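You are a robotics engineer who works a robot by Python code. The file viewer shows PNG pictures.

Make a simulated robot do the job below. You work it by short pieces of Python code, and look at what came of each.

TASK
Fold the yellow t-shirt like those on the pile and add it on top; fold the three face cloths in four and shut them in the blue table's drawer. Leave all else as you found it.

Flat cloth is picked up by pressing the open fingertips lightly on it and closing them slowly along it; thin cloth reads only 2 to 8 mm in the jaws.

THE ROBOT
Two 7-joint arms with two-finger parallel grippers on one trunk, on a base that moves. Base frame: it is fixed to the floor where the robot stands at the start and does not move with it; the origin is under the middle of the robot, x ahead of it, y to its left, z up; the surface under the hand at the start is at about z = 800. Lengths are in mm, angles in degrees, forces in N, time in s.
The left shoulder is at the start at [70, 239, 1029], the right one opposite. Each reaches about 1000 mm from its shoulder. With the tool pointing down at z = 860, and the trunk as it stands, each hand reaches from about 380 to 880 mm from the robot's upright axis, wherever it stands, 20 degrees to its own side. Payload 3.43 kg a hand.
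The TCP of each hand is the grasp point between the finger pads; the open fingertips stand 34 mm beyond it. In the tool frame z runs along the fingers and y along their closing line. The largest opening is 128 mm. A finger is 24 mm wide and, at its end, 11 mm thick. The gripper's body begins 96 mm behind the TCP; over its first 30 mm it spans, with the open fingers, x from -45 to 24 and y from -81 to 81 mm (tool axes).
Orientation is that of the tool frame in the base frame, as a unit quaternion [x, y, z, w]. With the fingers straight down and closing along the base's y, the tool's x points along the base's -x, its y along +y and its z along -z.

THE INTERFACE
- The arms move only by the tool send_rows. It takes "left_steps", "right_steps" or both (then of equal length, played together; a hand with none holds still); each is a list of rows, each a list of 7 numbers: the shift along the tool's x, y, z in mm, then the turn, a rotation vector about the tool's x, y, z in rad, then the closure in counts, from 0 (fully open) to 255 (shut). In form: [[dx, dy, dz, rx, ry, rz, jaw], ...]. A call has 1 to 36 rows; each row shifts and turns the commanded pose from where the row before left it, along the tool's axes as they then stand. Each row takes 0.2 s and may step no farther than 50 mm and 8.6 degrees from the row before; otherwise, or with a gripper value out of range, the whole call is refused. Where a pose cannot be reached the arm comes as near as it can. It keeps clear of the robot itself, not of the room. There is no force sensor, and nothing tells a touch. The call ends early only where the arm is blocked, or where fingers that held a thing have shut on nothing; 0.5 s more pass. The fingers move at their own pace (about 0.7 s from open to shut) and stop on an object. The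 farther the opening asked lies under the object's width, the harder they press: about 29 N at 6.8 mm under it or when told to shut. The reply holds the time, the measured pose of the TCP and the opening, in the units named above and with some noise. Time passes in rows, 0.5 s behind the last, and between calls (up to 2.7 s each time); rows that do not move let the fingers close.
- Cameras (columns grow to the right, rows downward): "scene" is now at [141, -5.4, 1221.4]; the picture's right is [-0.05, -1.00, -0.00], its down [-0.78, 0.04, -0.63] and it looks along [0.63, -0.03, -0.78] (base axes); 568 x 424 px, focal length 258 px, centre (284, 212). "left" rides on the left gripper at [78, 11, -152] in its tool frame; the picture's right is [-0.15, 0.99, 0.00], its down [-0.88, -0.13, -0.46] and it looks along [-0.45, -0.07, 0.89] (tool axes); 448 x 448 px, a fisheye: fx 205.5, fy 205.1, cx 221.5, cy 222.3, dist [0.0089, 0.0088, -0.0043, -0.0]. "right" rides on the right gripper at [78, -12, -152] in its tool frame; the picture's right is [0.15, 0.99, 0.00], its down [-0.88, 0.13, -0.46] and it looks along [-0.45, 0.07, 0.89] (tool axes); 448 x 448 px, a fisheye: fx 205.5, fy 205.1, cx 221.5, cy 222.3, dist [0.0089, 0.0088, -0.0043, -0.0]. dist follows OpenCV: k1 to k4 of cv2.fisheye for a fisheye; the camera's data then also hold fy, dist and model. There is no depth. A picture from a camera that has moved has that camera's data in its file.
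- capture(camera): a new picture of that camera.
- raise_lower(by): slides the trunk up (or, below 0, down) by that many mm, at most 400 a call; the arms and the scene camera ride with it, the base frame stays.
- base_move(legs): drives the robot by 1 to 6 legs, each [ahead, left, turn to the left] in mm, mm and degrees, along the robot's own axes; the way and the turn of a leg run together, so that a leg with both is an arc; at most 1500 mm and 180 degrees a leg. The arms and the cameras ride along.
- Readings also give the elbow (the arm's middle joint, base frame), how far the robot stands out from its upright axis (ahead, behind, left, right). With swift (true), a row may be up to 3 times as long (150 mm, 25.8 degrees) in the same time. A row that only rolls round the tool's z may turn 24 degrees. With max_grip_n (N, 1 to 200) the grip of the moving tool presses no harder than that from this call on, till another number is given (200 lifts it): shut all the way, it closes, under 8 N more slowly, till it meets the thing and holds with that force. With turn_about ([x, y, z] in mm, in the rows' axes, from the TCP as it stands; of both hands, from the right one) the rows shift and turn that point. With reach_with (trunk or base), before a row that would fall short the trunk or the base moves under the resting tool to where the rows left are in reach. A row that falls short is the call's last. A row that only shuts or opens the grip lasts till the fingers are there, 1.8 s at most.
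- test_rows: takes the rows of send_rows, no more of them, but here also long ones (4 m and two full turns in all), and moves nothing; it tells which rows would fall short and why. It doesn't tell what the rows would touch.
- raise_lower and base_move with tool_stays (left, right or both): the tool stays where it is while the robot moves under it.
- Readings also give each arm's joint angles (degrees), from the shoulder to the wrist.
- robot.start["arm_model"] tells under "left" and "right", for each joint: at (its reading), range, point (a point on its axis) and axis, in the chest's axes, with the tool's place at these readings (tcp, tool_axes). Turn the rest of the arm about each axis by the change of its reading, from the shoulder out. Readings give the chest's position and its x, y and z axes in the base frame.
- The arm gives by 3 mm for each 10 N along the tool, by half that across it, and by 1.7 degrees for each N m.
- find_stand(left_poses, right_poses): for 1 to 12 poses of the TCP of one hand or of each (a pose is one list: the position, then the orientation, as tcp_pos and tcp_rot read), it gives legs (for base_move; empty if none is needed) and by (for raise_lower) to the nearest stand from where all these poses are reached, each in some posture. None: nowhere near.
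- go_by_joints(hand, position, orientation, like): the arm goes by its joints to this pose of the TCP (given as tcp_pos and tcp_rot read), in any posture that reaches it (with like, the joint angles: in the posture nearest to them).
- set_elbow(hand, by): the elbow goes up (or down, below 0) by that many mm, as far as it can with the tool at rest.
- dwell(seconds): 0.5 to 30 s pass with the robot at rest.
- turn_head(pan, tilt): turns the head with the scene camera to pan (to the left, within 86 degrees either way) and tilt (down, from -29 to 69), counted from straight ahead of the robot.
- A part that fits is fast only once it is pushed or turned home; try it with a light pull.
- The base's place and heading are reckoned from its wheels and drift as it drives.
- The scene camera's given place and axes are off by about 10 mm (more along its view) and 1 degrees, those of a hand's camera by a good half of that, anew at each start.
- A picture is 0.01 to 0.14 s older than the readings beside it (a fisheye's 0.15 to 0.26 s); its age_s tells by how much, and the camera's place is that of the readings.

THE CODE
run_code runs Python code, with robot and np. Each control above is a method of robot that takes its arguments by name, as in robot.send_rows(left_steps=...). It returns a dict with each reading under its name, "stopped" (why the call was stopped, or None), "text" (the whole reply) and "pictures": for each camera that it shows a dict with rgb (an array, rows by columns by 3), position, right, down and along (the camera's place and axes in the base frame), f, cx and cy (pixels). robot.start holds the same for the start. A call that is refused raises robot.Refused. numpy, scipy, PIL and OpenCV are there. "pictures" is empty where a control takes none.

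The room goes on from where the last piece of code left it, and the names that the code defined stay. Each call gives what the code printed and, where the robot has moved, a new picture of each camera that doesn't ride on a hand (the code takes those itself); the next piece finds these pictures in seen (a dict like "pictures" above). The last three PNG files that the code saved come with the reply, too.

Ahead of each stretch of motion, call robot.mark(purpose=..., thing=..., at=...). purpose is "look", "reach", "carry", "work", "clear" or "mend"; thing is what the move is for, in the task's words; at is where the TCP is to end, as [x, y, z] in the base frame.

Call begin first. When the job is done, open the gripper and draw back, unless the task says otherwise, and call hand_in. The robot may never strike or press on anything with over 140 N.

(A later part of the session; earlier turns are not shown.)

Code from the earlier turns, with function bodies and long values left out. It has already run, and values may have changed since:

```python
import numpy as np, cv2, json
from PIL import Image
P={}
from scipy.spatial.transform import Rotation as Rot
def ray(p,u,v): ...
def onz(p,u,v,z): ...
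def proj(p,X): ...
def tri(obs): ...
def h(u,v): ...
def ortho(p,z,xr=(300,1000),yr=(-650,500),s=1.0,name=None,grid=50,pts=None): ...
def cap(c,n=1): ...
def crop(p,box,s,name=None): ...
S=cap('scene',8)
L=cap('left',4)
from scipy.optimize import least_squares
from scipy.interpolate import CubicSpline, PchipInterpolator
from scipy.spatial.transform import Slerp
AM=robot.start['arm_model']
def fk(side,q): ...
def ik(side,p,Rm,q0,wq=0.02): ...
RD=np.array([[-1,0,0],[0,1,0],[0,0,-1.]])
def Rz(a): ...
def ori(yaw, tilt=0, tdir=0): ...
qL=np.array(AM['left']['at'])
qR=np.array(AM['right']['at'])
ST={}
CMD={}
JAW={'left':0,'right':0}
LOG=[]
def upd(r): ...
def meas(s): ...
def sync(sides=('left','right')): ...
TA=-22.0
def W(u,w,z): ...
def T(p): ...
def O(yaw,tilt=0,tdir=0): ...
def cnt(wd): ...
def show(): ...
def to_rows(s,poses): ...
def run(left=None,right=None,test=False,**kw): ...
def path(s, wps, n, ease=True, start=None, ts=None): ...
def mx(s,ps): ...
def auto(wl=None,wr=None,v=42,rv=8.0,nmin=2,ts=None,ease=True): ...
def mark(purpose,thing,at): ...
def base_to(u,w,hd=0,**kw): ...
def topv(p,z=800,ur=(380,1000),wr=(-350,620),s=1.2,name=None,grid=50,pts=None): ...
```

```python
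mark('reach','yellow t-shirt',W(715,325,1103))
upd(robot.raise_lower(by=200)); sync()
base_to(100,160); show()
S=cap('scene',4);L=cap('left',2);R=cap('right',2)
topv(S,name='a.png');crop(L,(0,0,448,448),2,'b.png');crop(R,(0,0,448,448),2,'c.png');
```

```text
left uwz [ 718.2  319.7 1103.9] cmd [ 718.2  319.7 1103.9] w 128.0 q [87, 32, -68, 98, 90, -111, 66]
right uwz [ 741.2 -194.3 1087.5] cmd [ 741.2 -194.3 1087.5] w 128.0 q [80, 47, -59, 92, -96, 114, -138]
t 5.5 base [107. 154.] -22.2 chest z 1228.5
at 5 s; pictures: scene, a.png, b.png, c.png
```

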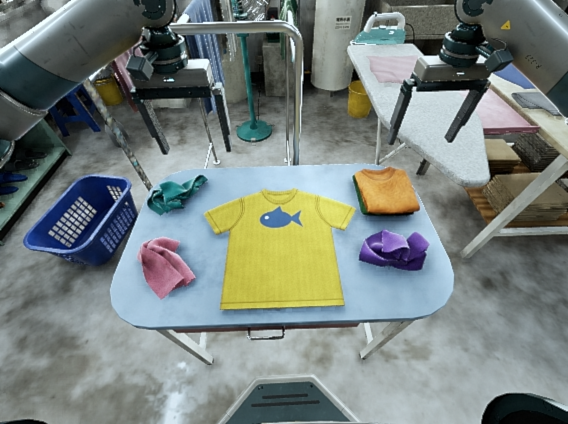

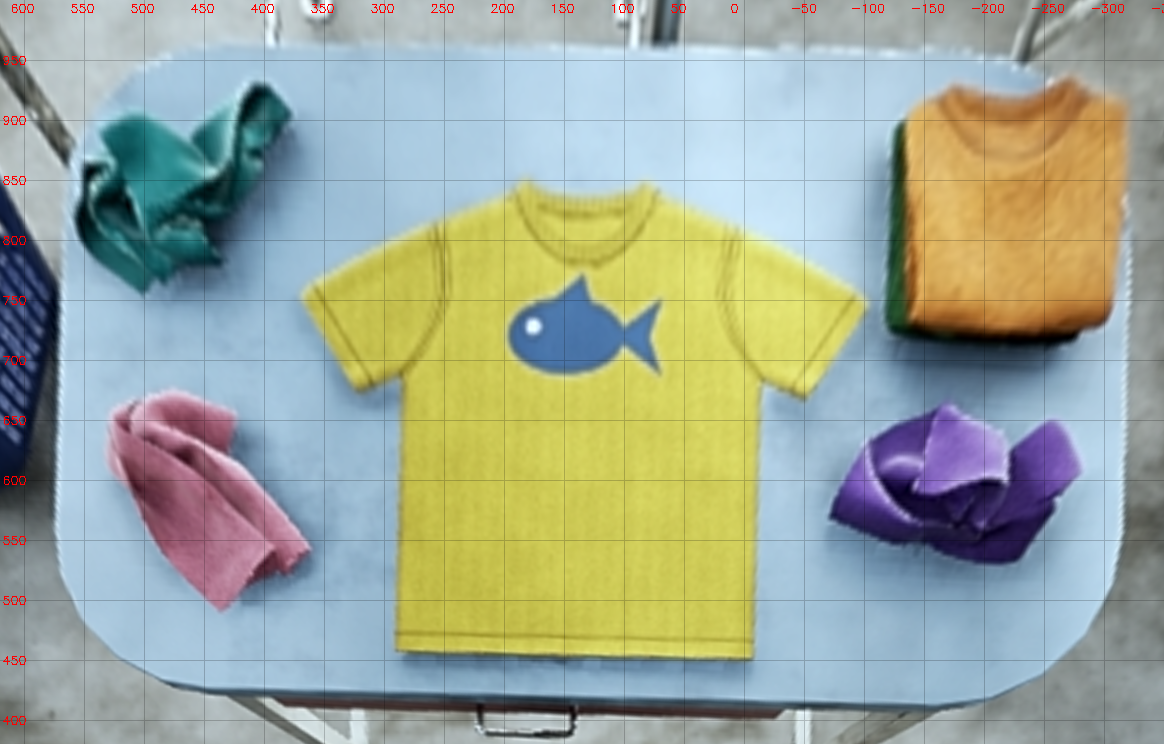

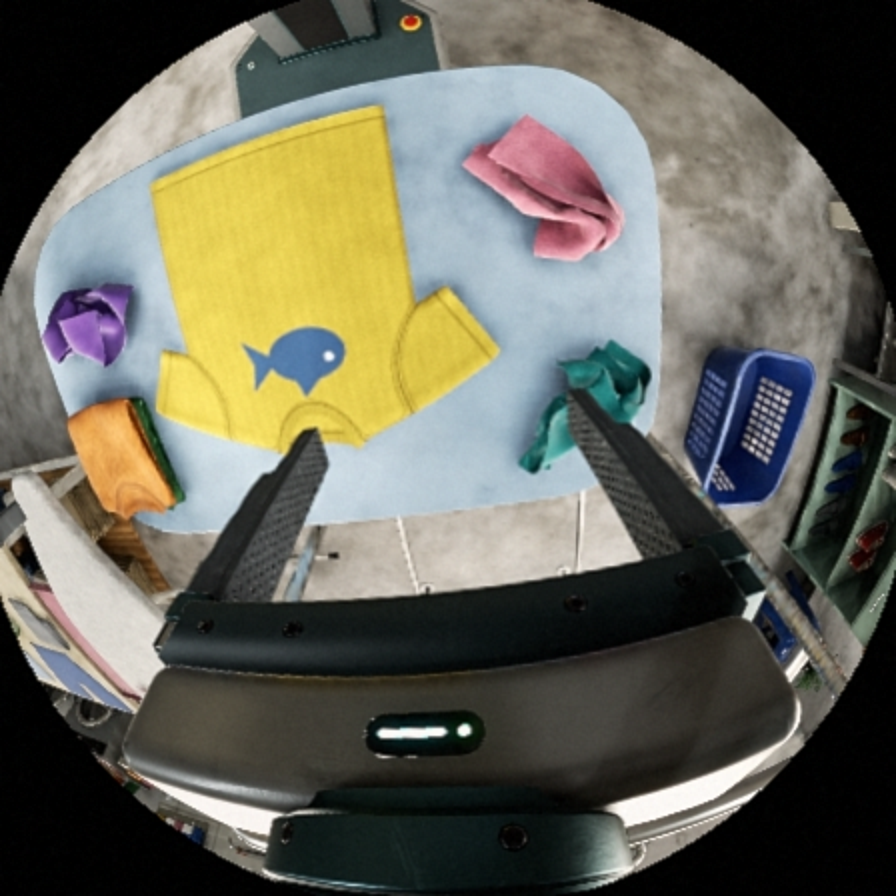

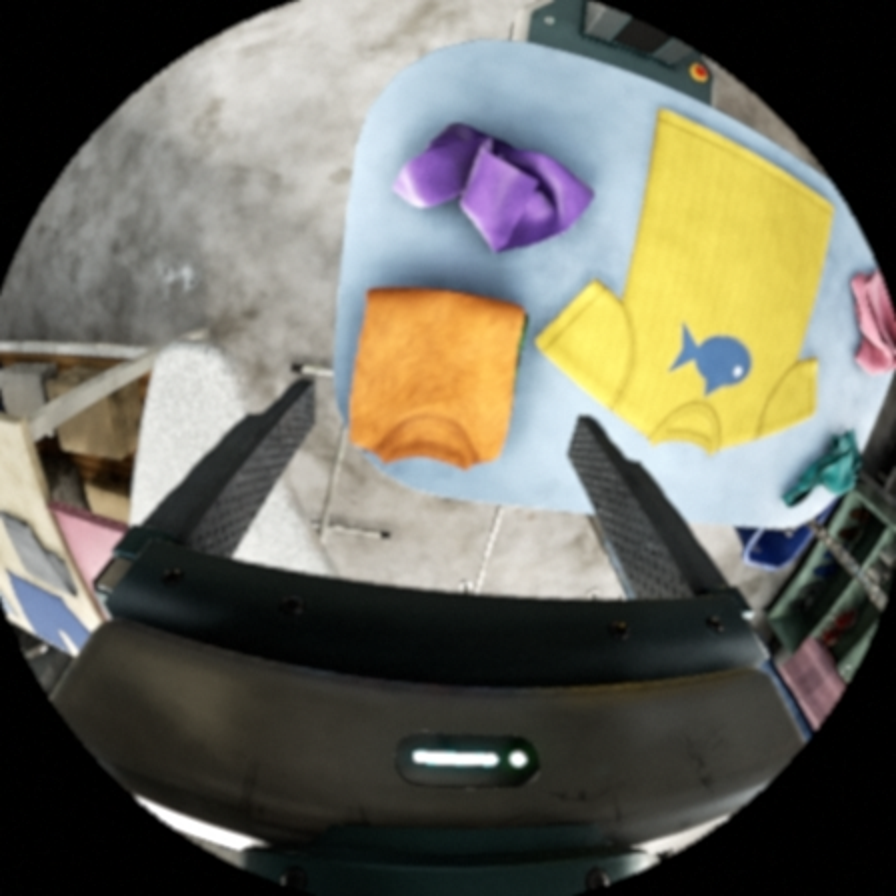

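```python
S1,L1,R1=S,L,R; ST1=dict(ST)
KP=np.array([[458,290],[452,-8],[755,368],[748,-102],[673,324],[667,-52],[686,285],[681,-14],[728,176],[720,85],[765,135],[850,183],[846,78]],float)
def feat(im):
    f=im.astype(np.float32); return (f[...,1]-f[...,2])/(f.sum(-1)+30)
def patch(p,c,half,z=802):
    return topv(p,z,(c[0]-half,c[0]+half),(c[1]-half,c[1]+half),1.0,None,0)
IM=[('scene',S1,1),('left',L1,1),('right',R1,1),('scene',P['scene'],0),('left',P['left'],0),('right',P['right'],0)]
OBS=[]
for k,c in enumerate(KP):
    t=feat(patch(S1,c,20)); o=''
    for i,(cn,p,st) in enumerate(IM):
        m=cv2.matchTemplate(feat(patch(p,c,60)),t,cv2.TM_CCOEFF_NORMED); _,sc,_,(x,y)=cv2.minMaxLoc(m)
        d=np.array([40-y,40-x]); o+=f' {d}{sc:.2f}'
        if sc>.93: OBS.append((i,k,proj(p,W(c[0]+d[0],c[1]+d[1],802))))
    print(k,o)
crop(S1,(125,70,245,170),8,'a.png');crop(S1,(380,65,500,165),8,'b.png');
im=Image.new('RGB',(1200,800))
im.paste(crop(L1,(140,180,340,245),6),(0,0));im.paste(crop(R1,(130,175,330,240),6),(0,400));im.save('c.png')
```

```text
0  [0 0]1.00 [6 4]1.00 [-16  16]0.97 [-2  5]1.00 [ 7 16]0.99 [16 24]0.94
1  [0 0]1.00 [10  2]0.99 [-10   7]0.99 [3 7]1.00 [14 17]0.99 [-9 11]0.99
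2  [0 0]1.00 [ 7 10]0.99 [-7 29]0.98 [-3  8]1.00 [-27   6]0.94 [-5 40]0.98
3  [0 0]1.00 [10  8]0.98 [-2 12]0.97 [ 5 10]0.99 [11 26]0.95 [ 5 17]0.96
4  [0 0]1.00 [6 7]1.00 [-9 27]0.98 [-2  8]1.00 [ 3 22]0.99 [-8 39]0.97
5  [0 0]1.00 [10  5]0.99 [-5 11]1.00 [4 9]1.00 [12 22]0.99 [ 0 17]0.98
6  [0 0]1.00 [6 8]0.99 [-6 19]0.97 [-2  8]0.99 [ 2 26]0.86 [-5 27]0.97
7  [0 0]1.00 [10  7]0.99 [-5 10]1.00 [3 9]0.99 [10 24]0.97 [-4 13]0.85
8  [0 0]1.00 [8 8]0.99 [-5 18]0.98 [1 9]0.99 [13  1]0.83 [-16  11]0.75
9  [0 0]1.00 [9 7]1.00 [-5 15]0.99 [3 9]0.99 [10 23]0.99 [-6 18]0.42
10  [0 0]1.00 [8 8]0.99 [-5 17]0.99 [2 9]1.00 [ 5 23]0.96 [ 19 -17]0.82
11  [0 0]1.00 [10 10]0.99 [-1 18]0.99 [1 9]1.00 [ -4 -40]0.74 [-18 -25]0.88
12  [0 0]1.00 [8 8]0.98 [ 0 16]1.00 [ 3 11]1.00 [ 7 30]0.99 [ 3 18]0.96
at 5 s; pictures: a.png, b.png, c.png
```

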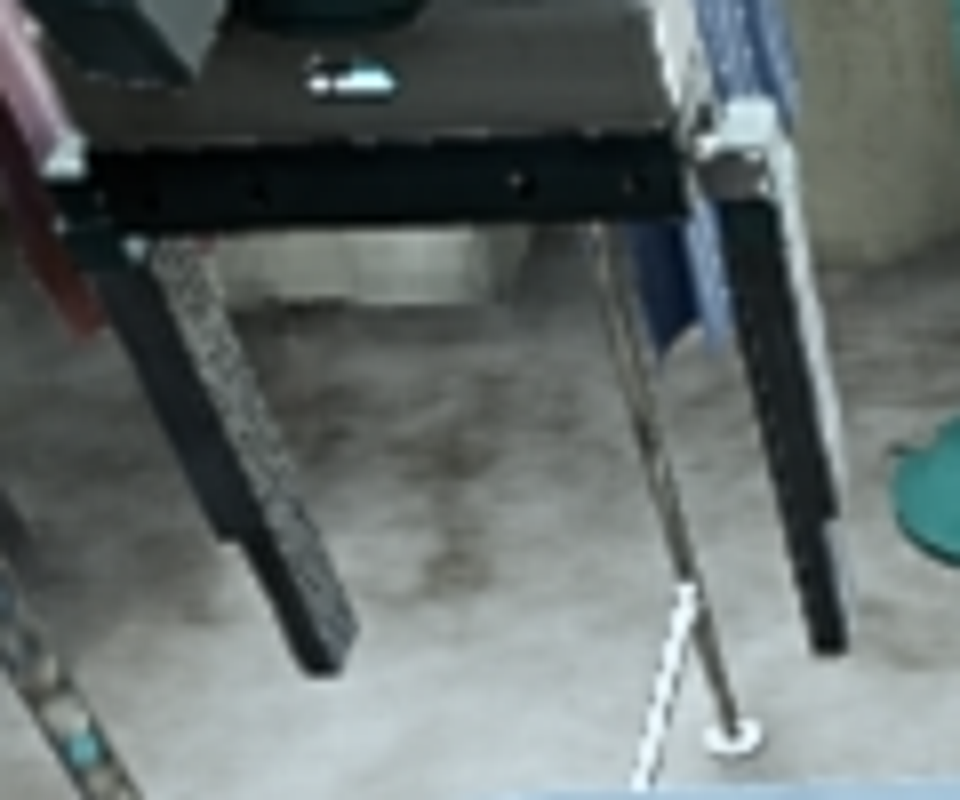

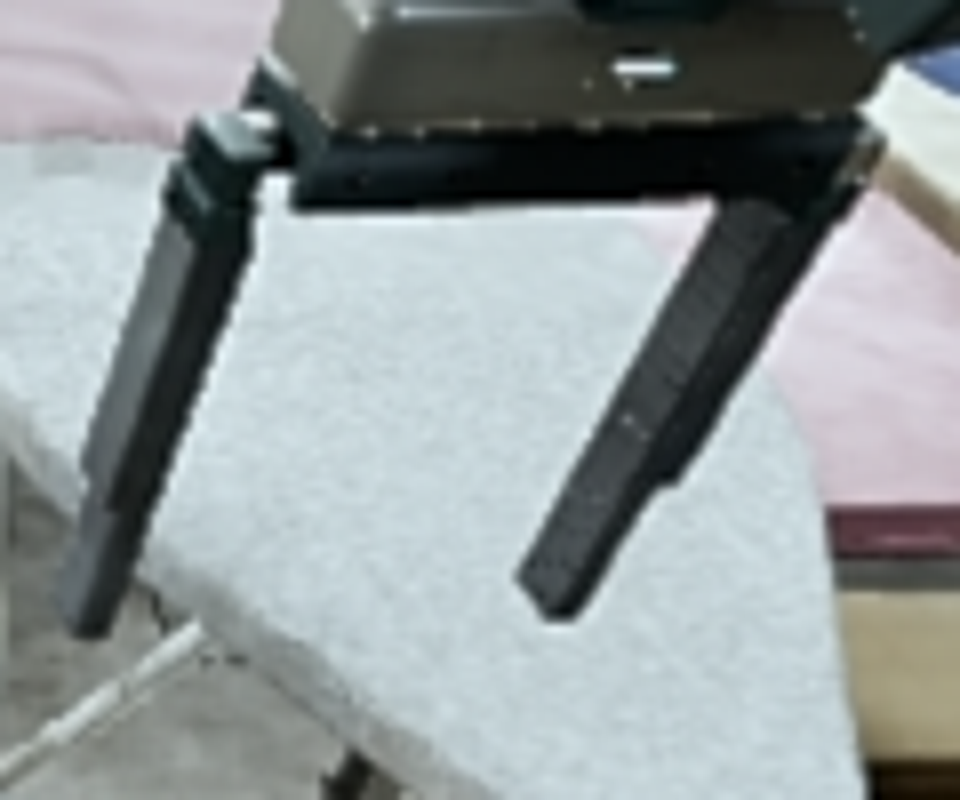

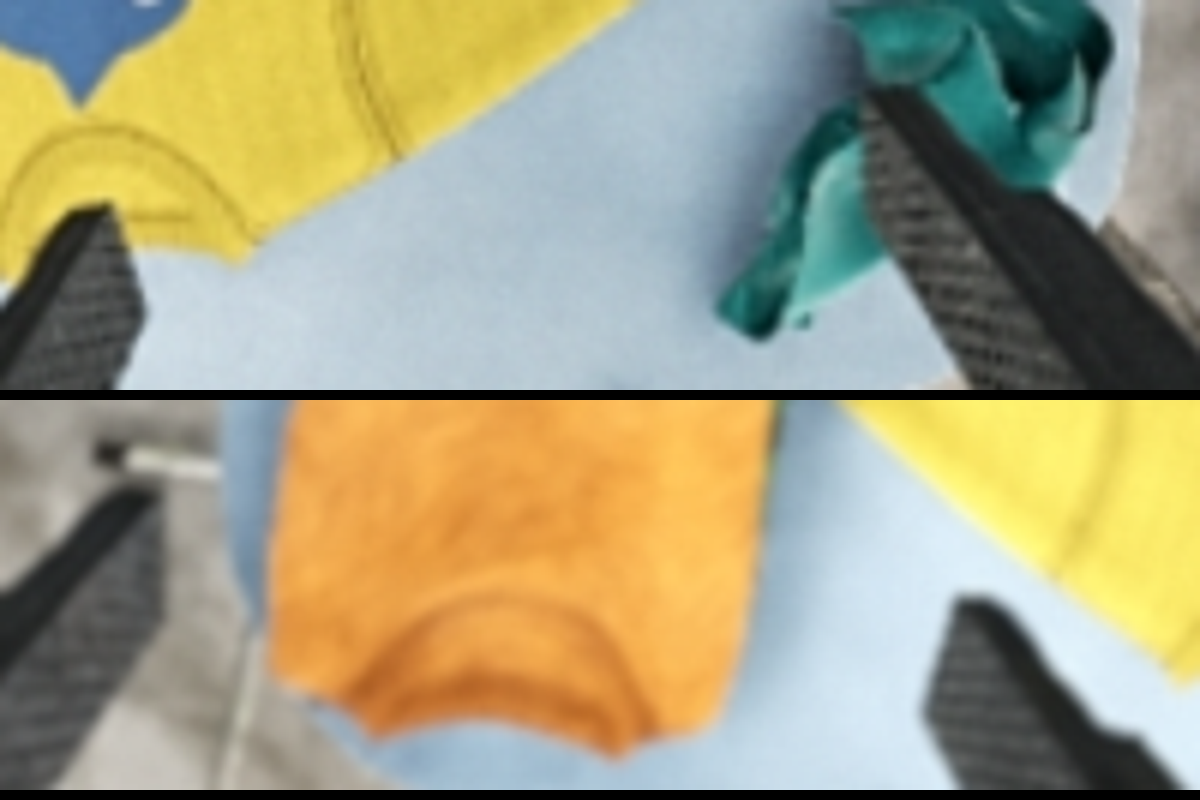

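```python
CAL={c:np.zeros(6) for c in('scene','left','right')}
def fix(p,c,cal=None):
    x=(cal or CAL)[c]; A=np.array([p['right'],p['down'],p['along']]).T
    q=dict(p); q['position']=np.array(p['position'])+A@x[:3]; B=A@Rot.from_rotvec(np.radians(x[3:])).as_matrix()
    q['right'],q['down'],q['along']=B.T; q['raw']=p; return q
def cp(x,y,s,o): return np.array([(x+.5)/s-.5+o[0],(y+.5)/s-.5+o[1]])
def tp(s,v,st=ST1): return np.array(st[s+'_tcp_pos'])+Rot.from_quat(st[s+'_tcp_rot']).as_matrix()@np.array(v,float)
FT=[('scene',S1,tp('left',[12,64,34]),cp(338,675,8,(125,70))),('scene',S1,tp('left',[-12,64,34]),cp(360,630,8,(125,70))),('scene',S1,tp('left',[12,-69.5,34]),cp(828,655,8,(125,70))),
('scene',S1,tp('right',[12,69.5,34]),cp(90,638,8,(380,65))),('scene',S1,tp('right',[12,-64,34]),cp(548,620,8,(380,65))),('scene',S1,tp('right',[-12,-64,34]),cp(516,578,8,(380,65))),
('left',L1,tp('left',[12,-64,34]),cp(110,203,6,(140,180))),('left',L1,tp('left',[-12,-64,34]),cp(146,315,6,(140,180))),('left',L1,tp('left',[12,64,34]),cp(863,90,6,(140,180))),('left',L1,tp('left',[-12,64,34]),cp(868,205,6,(140,180))),
('right',R1,tp('right',[12,-64,34]),cp(162,88,6,(130,175))),('right',R1,tp('right',[-12,-64,34]),cp(164,212,6,(130,175))),('right',R1,tp('right',[12,64,34]),cp(956,197,6,(130,175))),('right',R1,tp('right',[-12,64,34]),cp(922,315,6,(130,175)))]
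OB=[o for o in OBS if (o[0],o[1]) not in[(5,0),(4,2),(4,10),(4,3),(5,3)]]
def unpack(x): return {'scene':x[:6],'left':x[6:12],'right':x[12:18]},x[18:21],x[21],x[22:].reshape(-1,2)
def res(x):
    cal,od,z0,K=unpack(x); r=[]
    F=[fix(p,c,cal) for c,p,st in IM]
    for i,k,uv in OB:
        X=W(K[k,0],K[k,1],z0)
        if IM[i][2]==0: X=Rz(od[2])@X+[od[0],od[1],0]
        r+=list((proj(F[i],X)-uv)/.5)
    for c,p,X,uv in FT: r+=list((proj(fix(p,c,cal),X)-uv)/.6)
    r+=list(x[:6]/[7,7,12,.8,.8,.8])+list(x[6:12]/[4,4,6,.5,.5,.5])+list(x[12:18]/[4,4,6,.5,.5,.5])+list(od/[10,10,1])
    return np.array(r)
sol=least_squares(res,np.r_[np.zeros(21),802,KP.ravel()],loss='soft_l1')
cal,od,z0,K=unpack(sol.x); print({k:v.round(2) for k,v in cal.items()},od.round(2),z0,np.sqrt(np.linalg.inv(sol.jac.T@sol.jac)[21,21]));print((K-KP).round(1).T); rr=res(sol.x);print(np.sqrt((rr[:2*len(OB)]**2).mean()),rr[2*len(OB):2*len(OB)+28].round(1))
CAL=cal
_cap=cap
def cap(c,n=2): return fix(_cap(c,n),c)
S,L,R=fix(S1,'scene'),fix(L1,'left'),fix(R1,'right')
topv(S,z0,name='a.png');topv(L,z0,name='b.png');topv(R,z0,name='c.png');
```

```text
{'scene': array([ 1.01, -0.9 , -4.41, -0.05, -0.65,  0.1 ]), 'left': array([ 0.14, -7.74, -5.38, -0.44, -0.11,  0.6 ]), 'right': array([ 1.4 , -1.19,  7.39, -0.15, -0.76,  0.42])} [3.22 0.9  0.5 ] 800.0791898711254 0.9605507644358506
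[[-0.8  0.1  2.5  1.7  1.   0.7  1.7  1.   2.2  2.   1.8  4.7  3.7]
 [ 7.9  4.9 11.4  7.  10.1  6.9  9.   6.1  8.1  7.   7.5  8.3  7. ]]
0.6867369722534271 [ 0.  -0.1 -0.3 -2.1  0.4  0.2  1.5 -0.2 -0.1  0.4 -0.8 -1.   0.5 -1.8
  1.   0.2 -0.4 -0.9 -0.7  3.   0.4 -1.1 -0.5  2.7  0.6 -2.4 -0.4  0.6]
at 5 s; pictures: a.png, b.png, c.png
```

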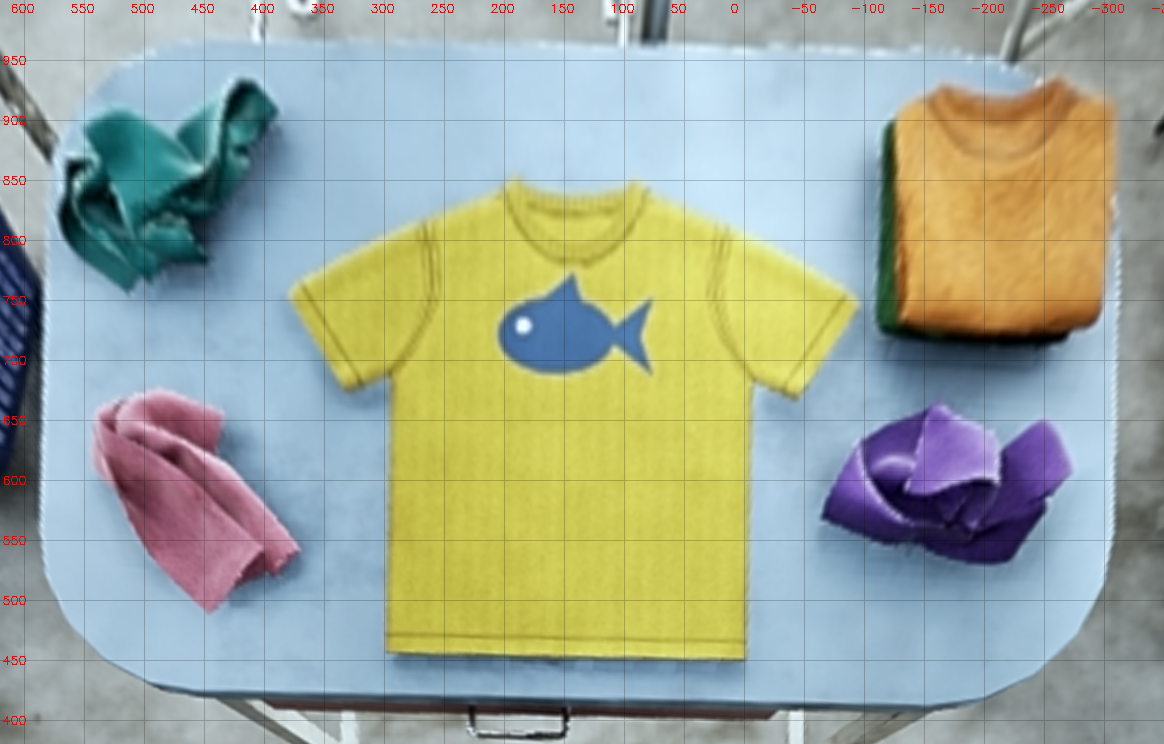

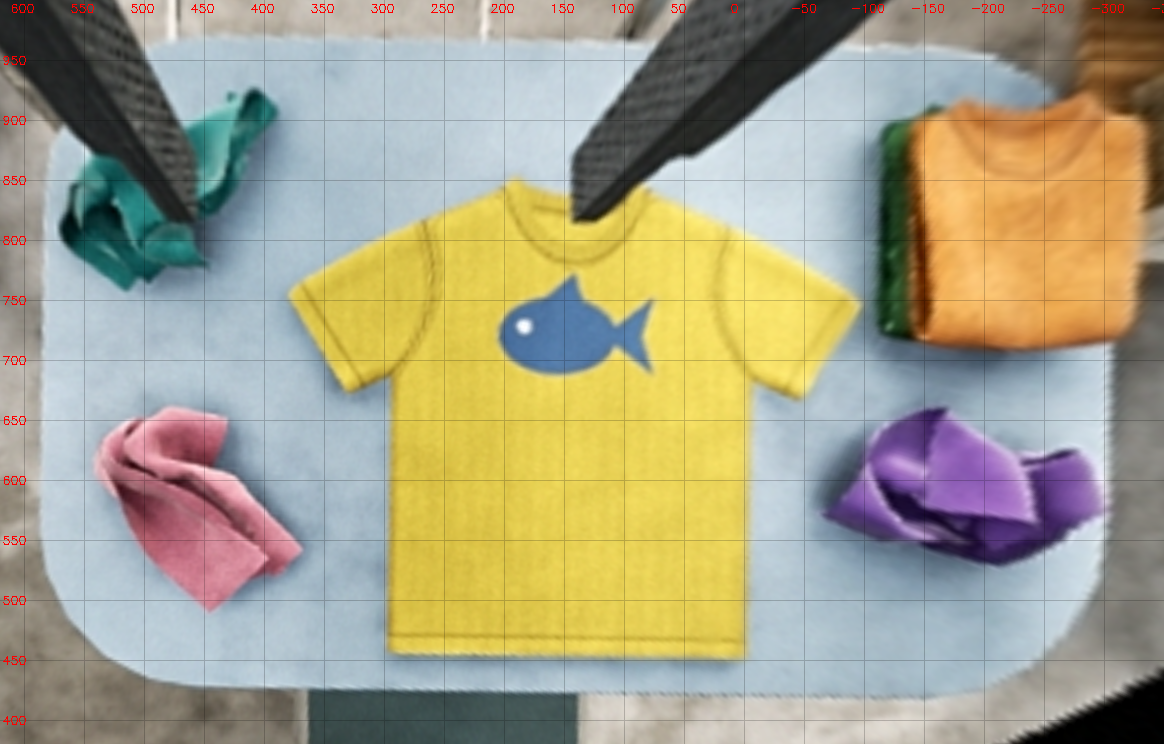

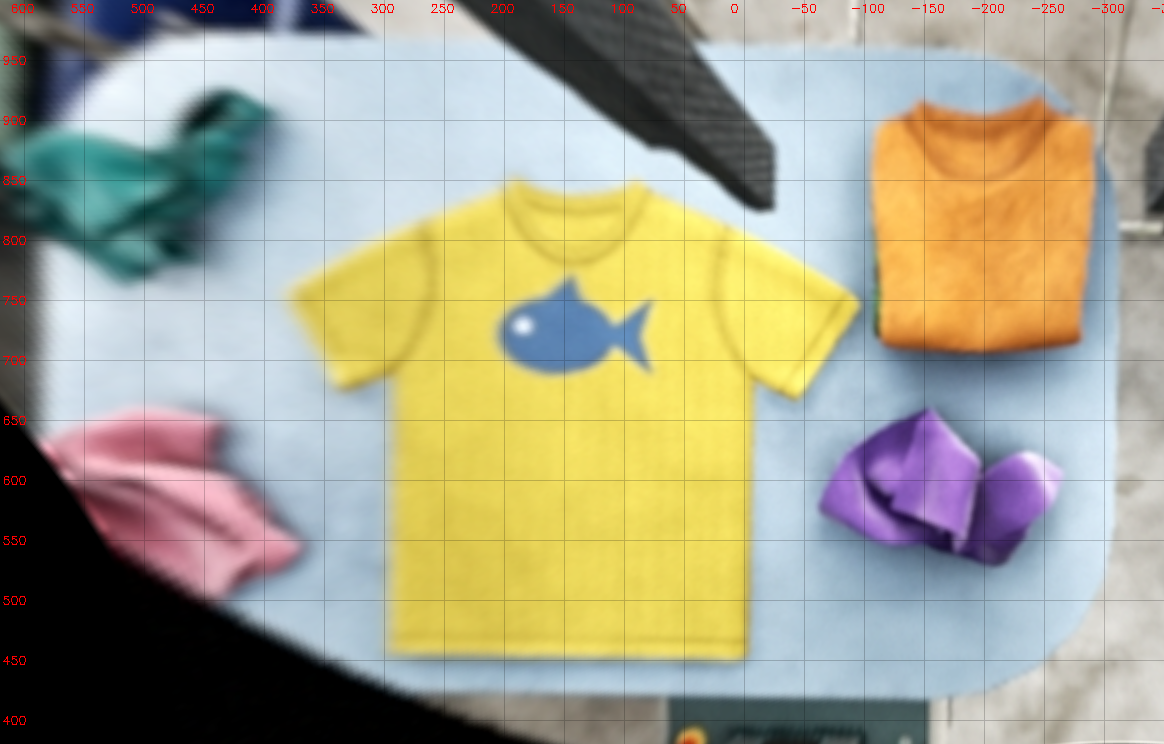

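```python
gL=np.array([785,273]);gR=np.array([781,7])
m=auto([(W(*gL,880),O(-90),cnt(44))],[(W(*gR,880),O(-90),cnt(44))])
run(**m,test=True)
mark('reach','yellow t-shirt',W(*gL,834))
run(**m); show()
L=cap('left');R=cap('right')
def tips(s,z=None):
    p,Rm=meas(s); wd=ST[s+'_width']/2
    return [T(p+Rm@np.array([x,y,34])) for x in(-12,12) for y in(-wd,wd)]
topv(L,800,(650,900),(100,420),3,'a.png',pts=tips('left'));topv(R,800,(650,900),(-130,190),3,'b.png',pts=tips('right'));
```

```text
every row is in reach
left uwz [785.  273.  880.6] cmd [785. 273. 880.] w 43.0 q [78, 24, -87, 81, 80, -86, -33]
right uwz [780.4   7.1 879.8] cmd [781.   7. 880.] w 45.9 q [72, 27, -78, 83, -106, 92, -36]
t 9.7 base [107. 154.] -22.2 chest z 1227.9
at 10 s; pictures: scene, a.png, b.png
```

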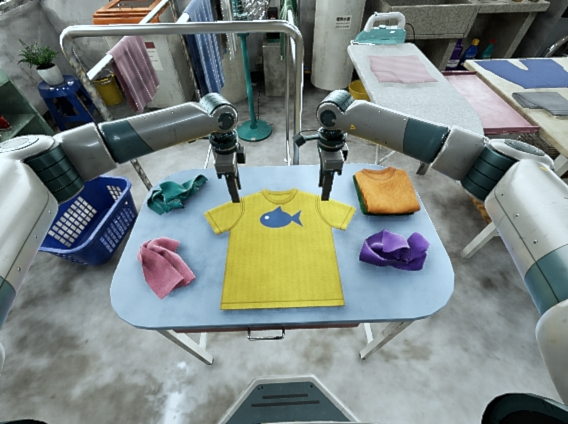

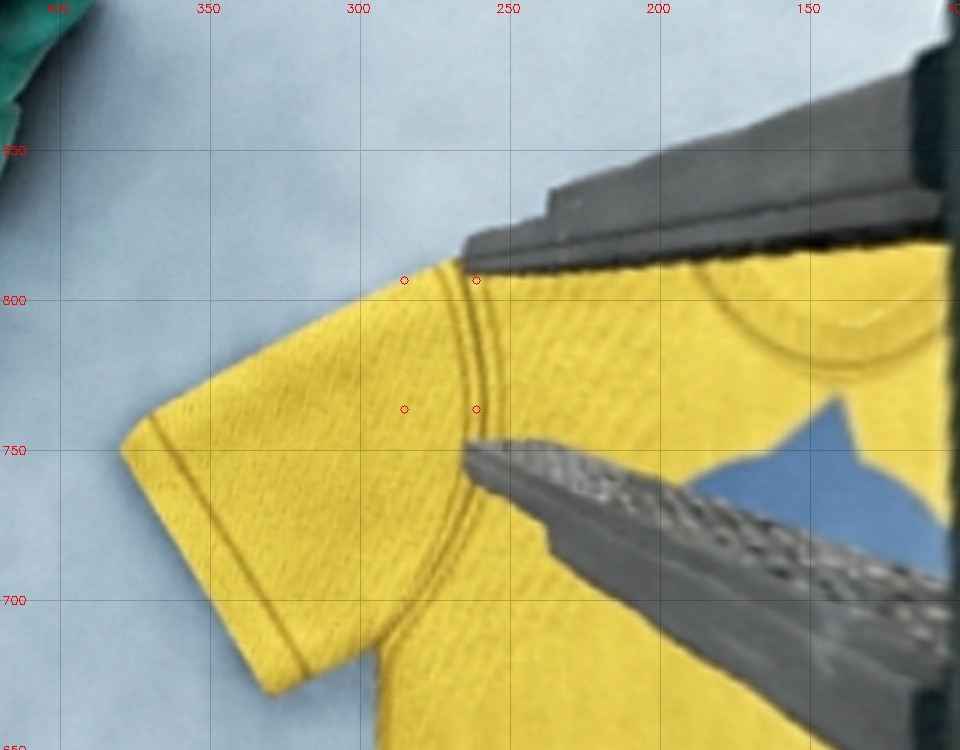

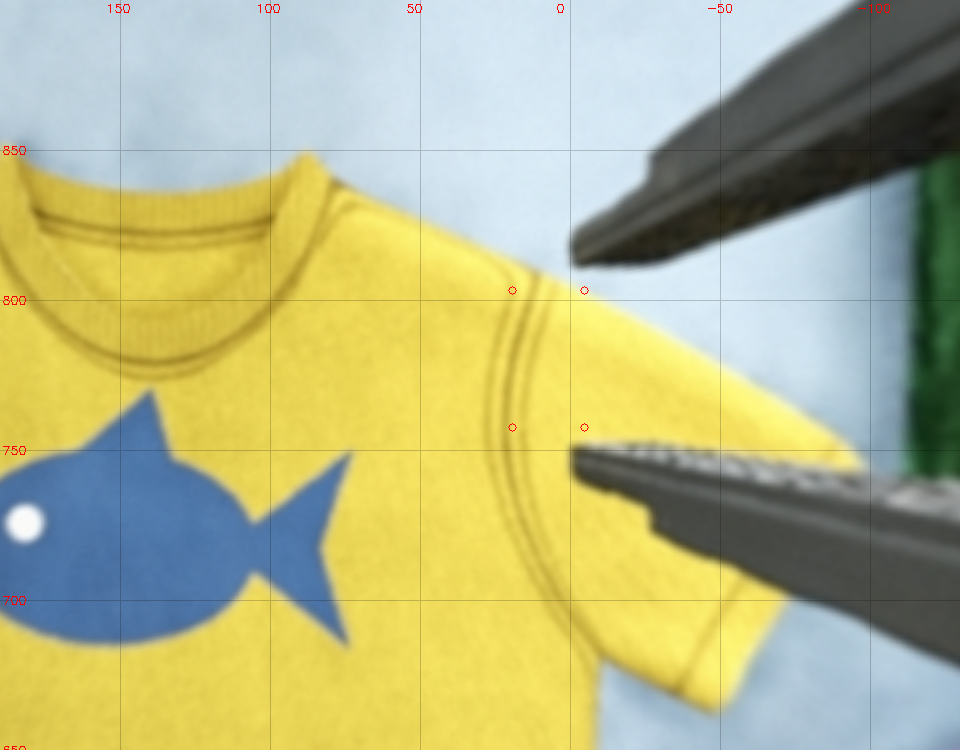

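```python
gL=np.array([783,273]);gR=np.array([779,7])
mark('reach','yellow t-shirt',W(*gL,833))
run(path('left',[(W(*gL,833),None,None)],5),path('right',[(W(*gR,833),None,None)],5)); show()
L=cap('left');R=cap('right')
crop(L,(120,120,340,320),4.5,'a.png');crop(R,(120,120,340,320),4.5,'b.png');
```

```text
left uwz [782.6 273.1 836.1] cmd [783. 273. 833.] w 43.0 q [75, 23, -88, 79, 77, -83, -34]
right uwz [777.6   7.4 836.4] cmd [779.   7. 833.] w 43.0 q [69, 26, -79, 81, -109, 88, -36]
t 11.3 base [107. 154.] -22.2 chest z 1228.1
at 11 s; pictures: scene, a.png, b.png
```

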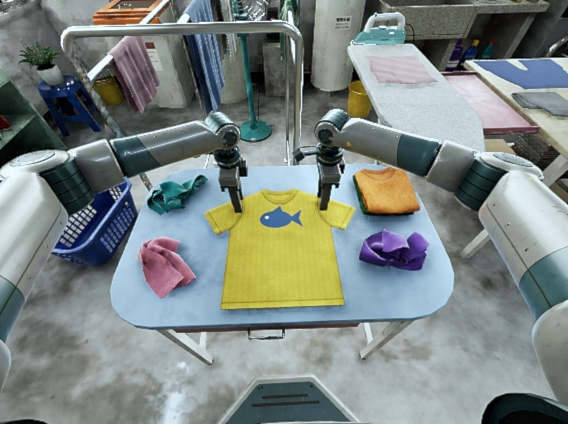

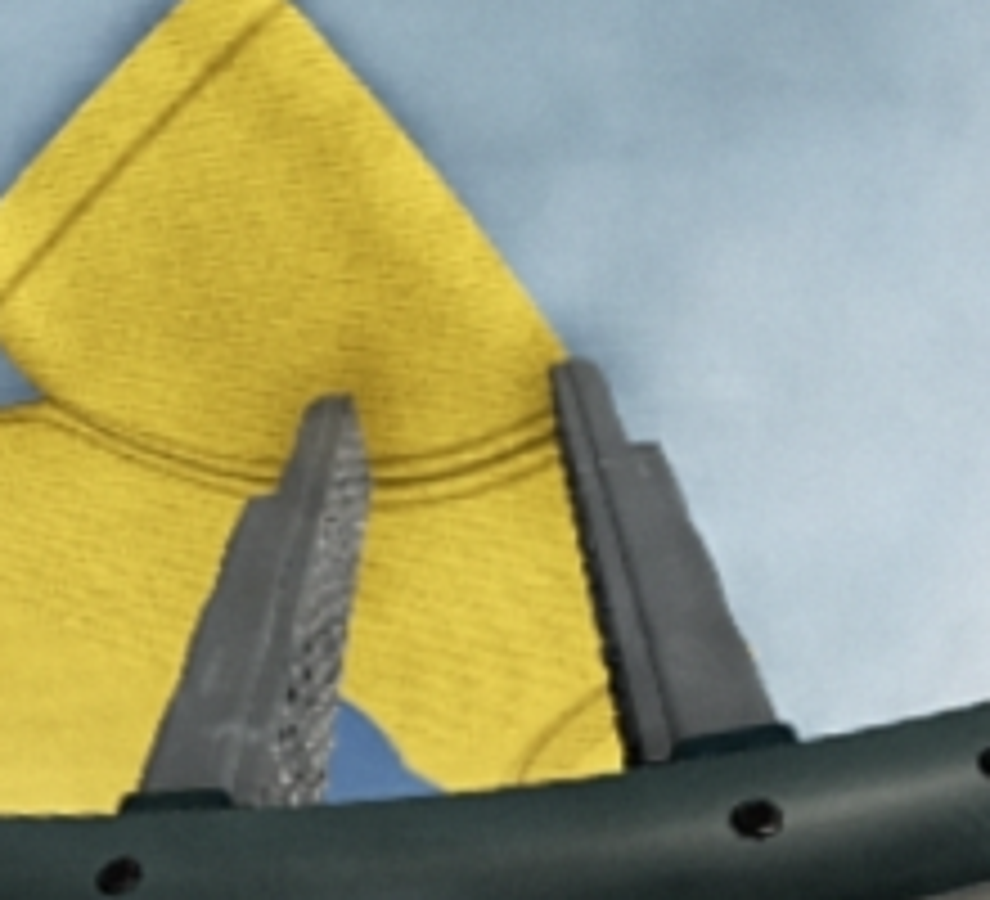

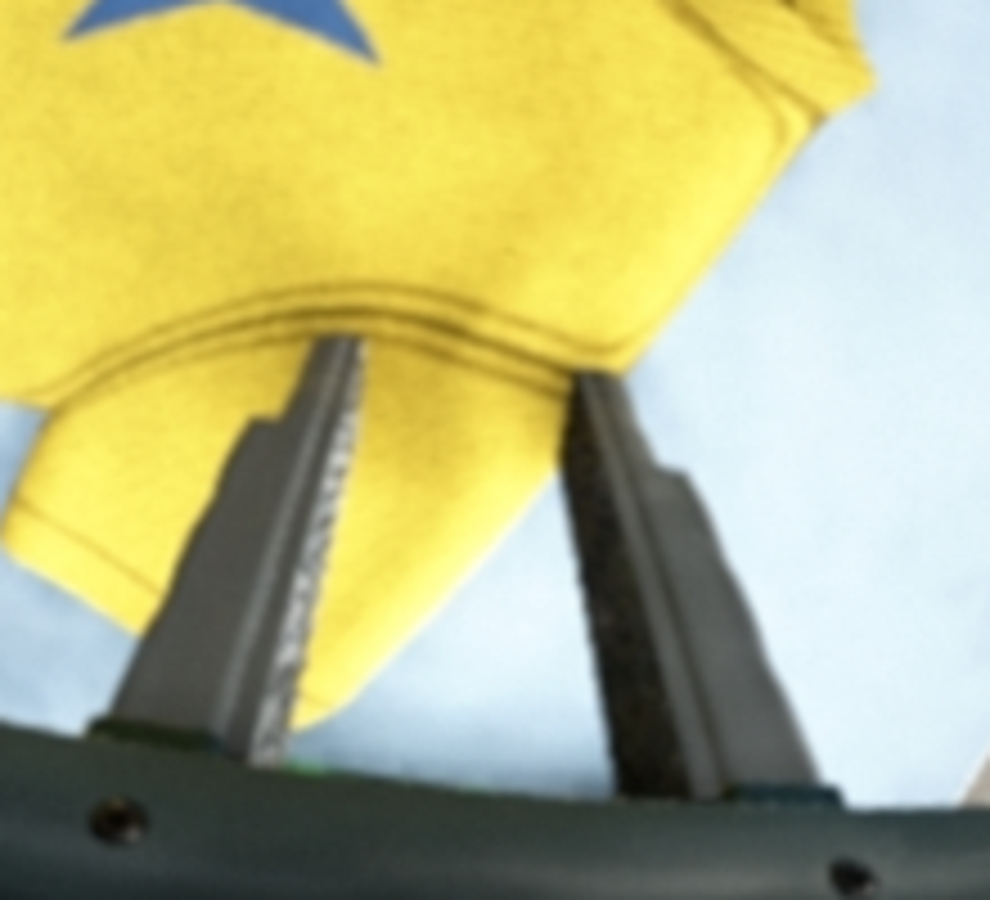

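```python
def closing(s,dz=0,step=5.5):
    p,Rm=CMD[s]; w0=128*(1-JAW[s]/255); n=max(1,int(round(w0/step)))
    return [(p+[0,0,dz],Rm,cnt(w0*(1-(i+1)/n))) for i in range(n)]
mark('work','yellow t-shirt',W(*gL,834))
run(closing('left',1.2),closing('right',1.2)); show()
L=cap('left');R=cap('right')
crop(L,(120,120,340,320),4.5,'a.png');crop(R,(120,120,340,320),4.5,'b.png');
```

```text
left uwz [782.5 273.1 836.5] cmd [783.  273.  834.2] w 4.6 q [75, 24, -88, 79, 77, -83, -34]
right uwz [777.8   7.9 836.7] cmd [779.    7.  834.2] w 4.8 q [70, 26, -79, 81, -108, 89, -37]
t 18.5 base [107. 154.] -22.2 chest z 1228.0
at 19 s; pictures: scene, a.png, b.png
```

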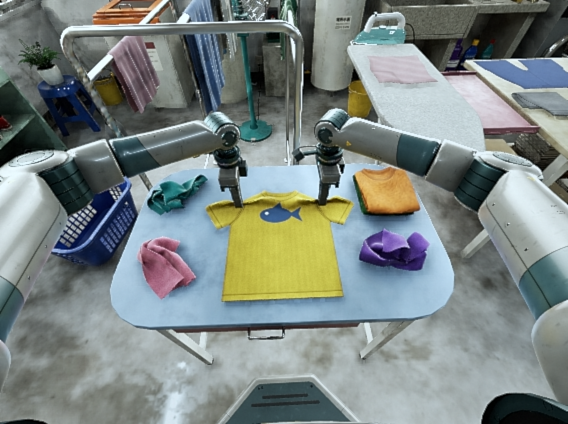

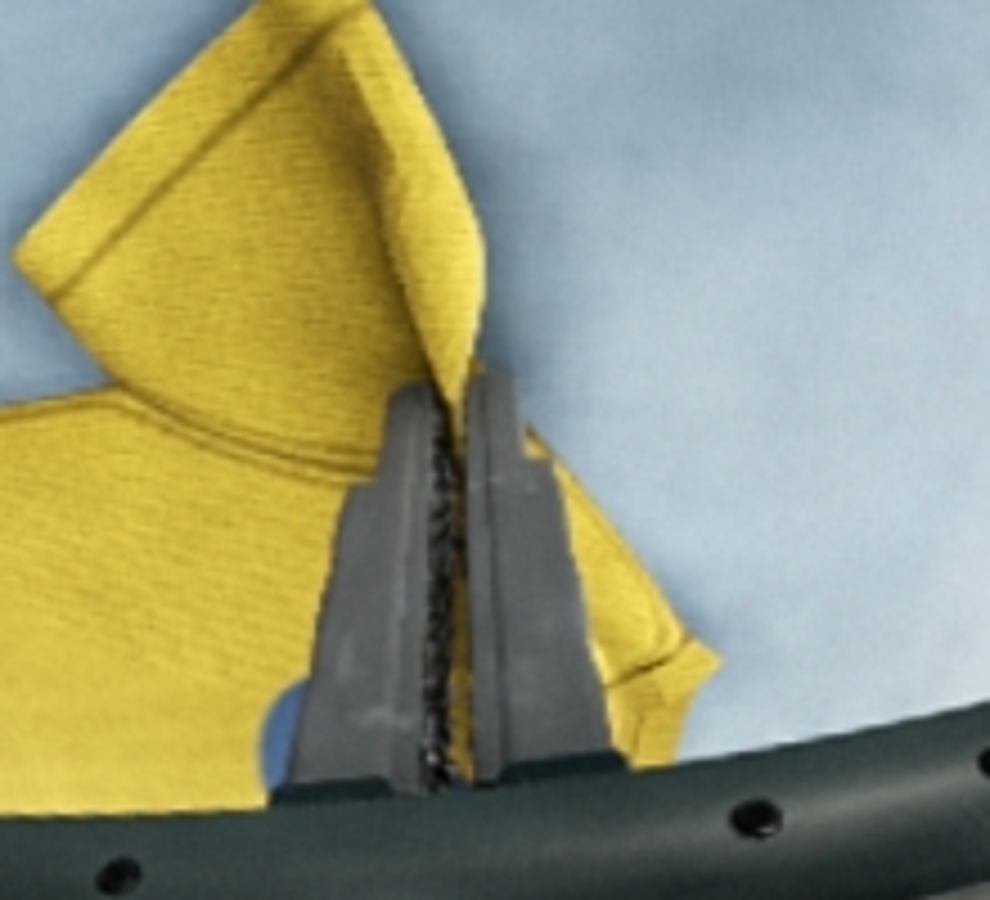

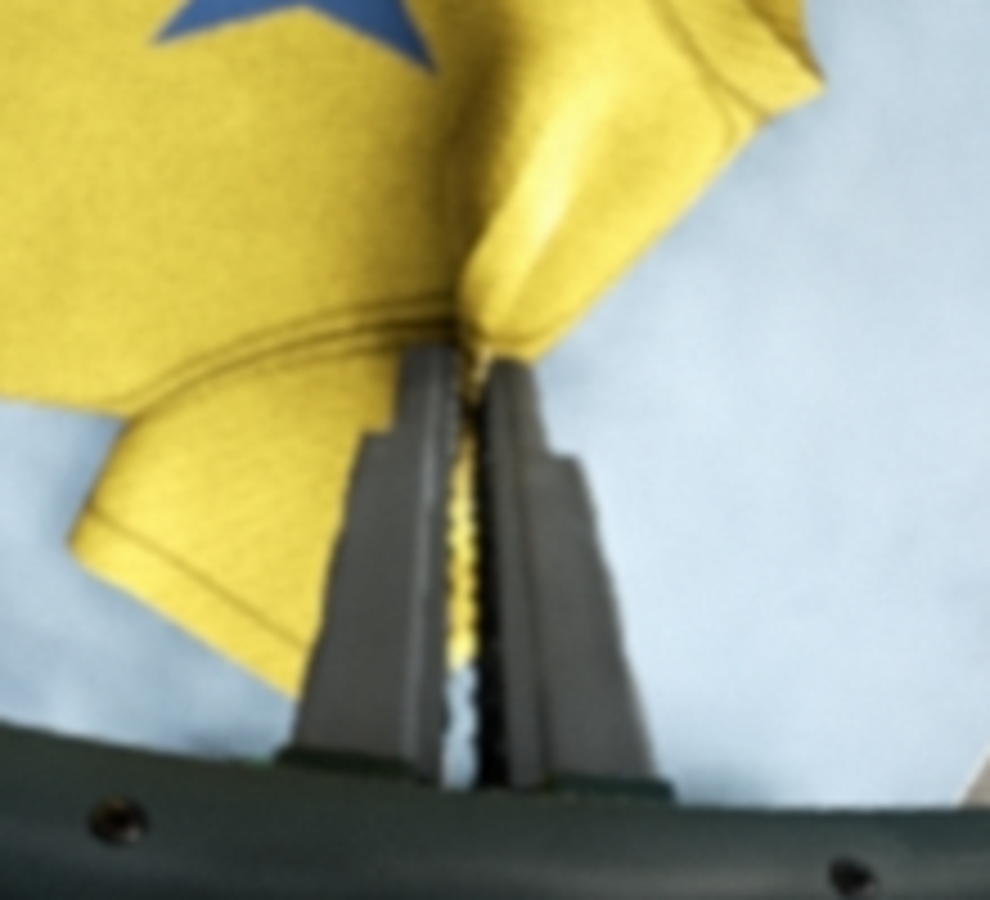

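```python
def tipw(u,w,z,Rm,j=None): return (W(u,w,z)-34*Rm[:,2],Rm,j)
def both(f): return f('left'),f('right')
hw=134; wc=172
wl=[tipw(795,273+5,900,O(-90,5)),tipw(850,wc+hw-12,1050,O(-90,20)),tipw(925,wc+hw,1135,O(-90,32))]
wr=[tipw(791,7+5,900,O(-90,5)),tipw(848,wc-hw-12,1050,O(-90,20)),tipw(925,wc-hw,1135,O(-90,32))]
m=auto(wl,wr,v=36); run(**m,test=True)
mark('work','yellow t-shirt',wl[-1][0])
run(**m); show()
S=cap('scene');L=cap('left');R=cap('right')
crop(S,(160,20,420,260),4,'a.png');crop(L,(0,0,448,448),2,'b.png');crop(R,(0,0,448,448),2,'c.png');
```

```text
every row is in reach
left uwz [ 906.3  307.6 1164.7] cmd [ 907.   306.  1163.8] w 4.6 q [98, 27, -82, 82, 69, -84, -36]
right uwz [ 905.3   39.6 1164.9] cmd [ 907.    38.  1163.8] w 4.6 q [93, 22, -73, 81, -117, 90, -36]
t 21.7 base [107. 154.] -22.2 chest z 1228.0
at 24 s; pictures: scene, a.png, b.png, c.png
```

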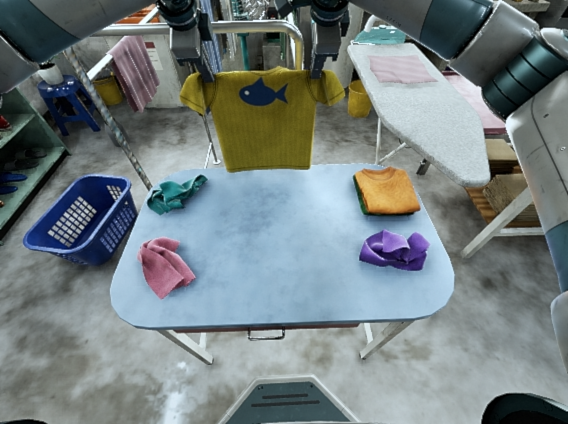

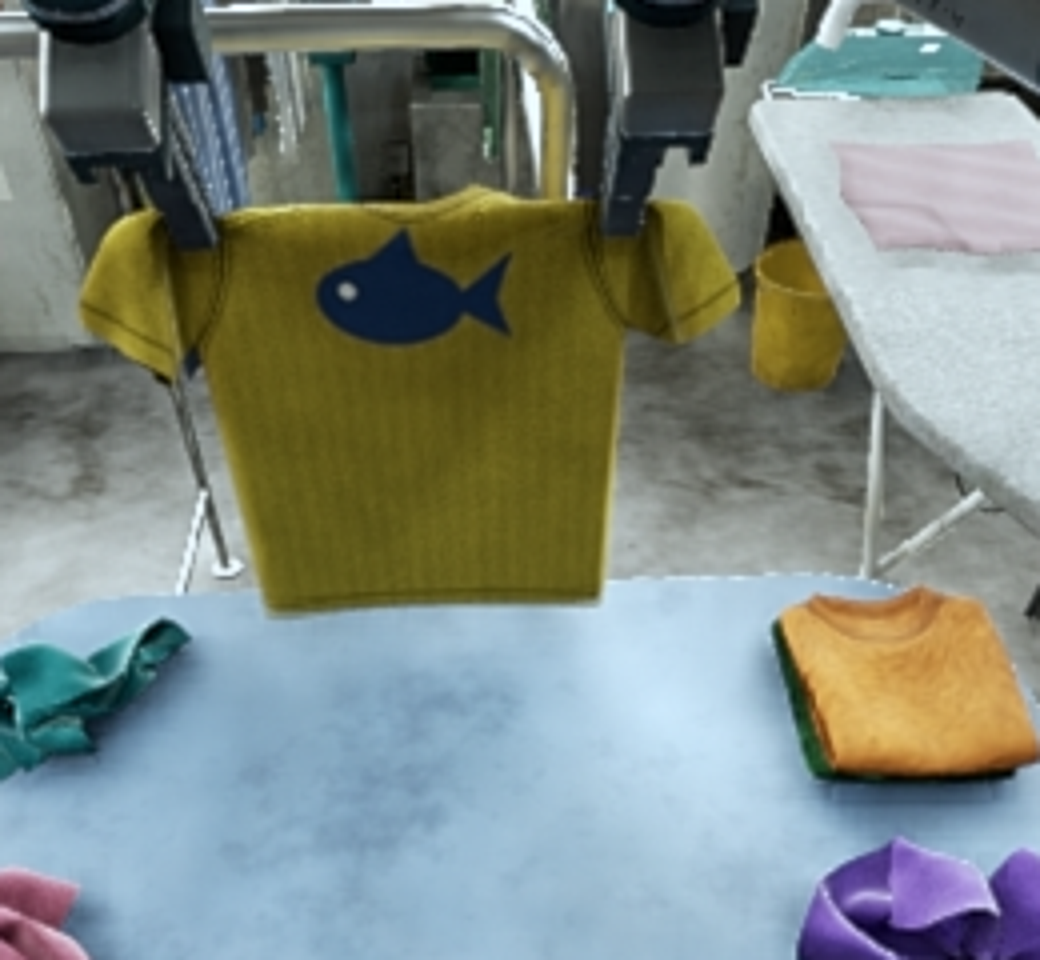

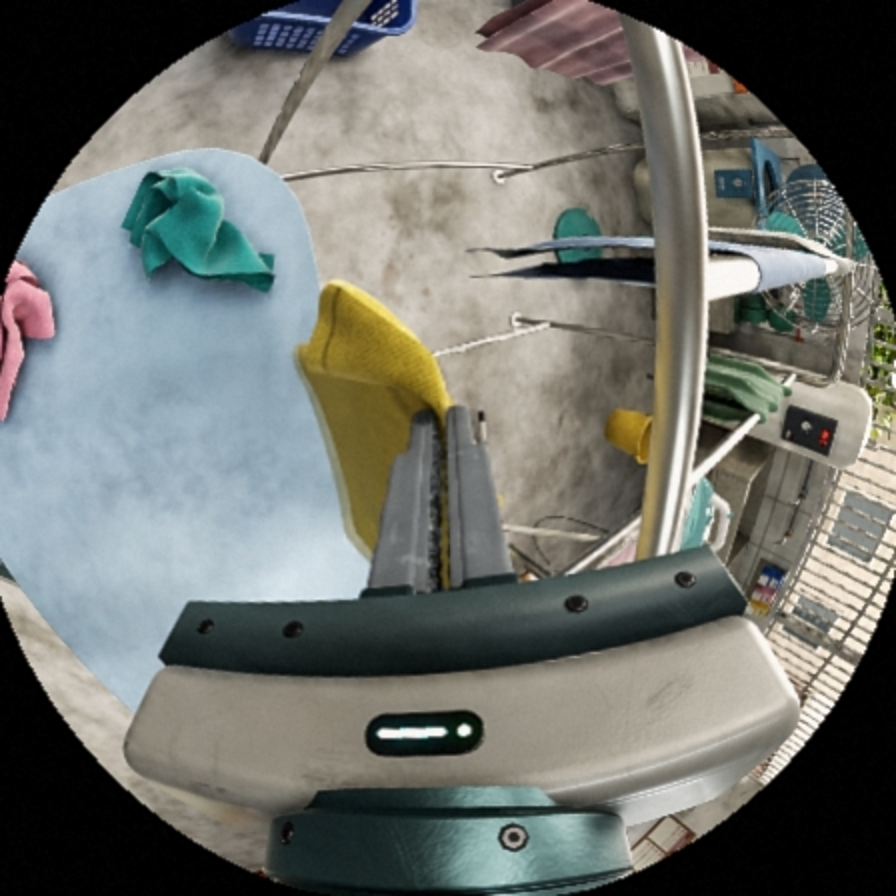

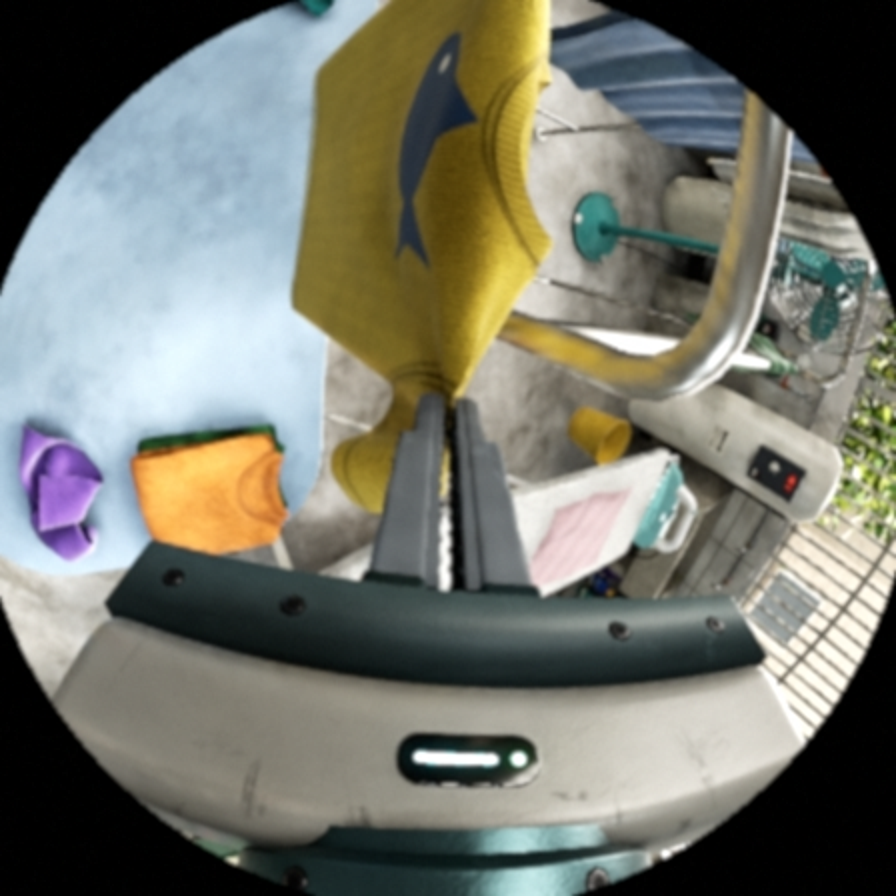

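```python
def triT(*obs):
    X,e=tri([(p,*uv) for p,uv in obs]); return T(X).round(0),e
print('hemL',triT((S,cp(270,615,4,(160,20))),(R,h(320,72))),'hemR',triT((S,cp(600,605,4,(160,20))),(R,h(294,306))))
print('slvL tip',triT((S,cp(80,305,4,(160,20))),(L,h(328,283))),'cuffL',triT((S,cp(172,383,4,(160,20))),(L,h(298,348))))
print('tube bend',triT((S,cp(535,35,4,(160,20))),(R,h(700,370))))
print('collar R',triT((S,cp(475,187,4,(160,20))),(R,h(552,245))))
```

```text
hemL (array([921., 316., 809.]), [3.9, 3.9]) hemR (array([920.,  32., 806.]), [2.1, 2.1])
slvL tip (array([ 895.,  386., 1102.]), [2.4, 2.4]) cuffL (array([ 884.,  345., 1050.]), [8.2, 8.2])
tube bend (array([1008.,   88., 1209.]), [1.1, 1.1])
collar R (array([ 972.,  128., 1134.]), [2.1, 2.1])
at 24 s; pictures: none, as the robot has not moved
```

```python
way=[(888,1110,30),(800,1040,26),(700,945,22),(648,893,20)]
wl=[tipw(u,wc+hw,z,O(-90,t)) for u,z,t in way]; wr=[tipw(u,wc-hw,z,O(-90,t)) for u,z,t in way]
m=auto(wl,wr,v=32); run(**m,test=True)
mark('work','yellow t-shirt',tipw(572,wc+hw,822,O(-90,35))[0])
run(**m); show()
S=cap('scene');L=cap('left');R=cap('right')
crop(S,(160,100,420,320),4,'a.png');crop(L,(0,0,448,448),2,'b.png');crop(R,(0,0,448,448),2,'c.png');
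```

```text
every row is in reach
left uwz [635.7 306.4 926.4] cmd [636.4 306.  924.9] w 4.6 q [78, 40, -90, 130, 58, -90, 0]
right uwz [634.8  38.8 925.4] cmd [636.4  38.  924.9] w 4.6 q [71, 34, -82, 128, -124, 98, -1]
t 27.4 base [107. 154.] -22.2 chest z 1228.1
at 28 s; pictures: scene, a.png, b.png, c.png
```

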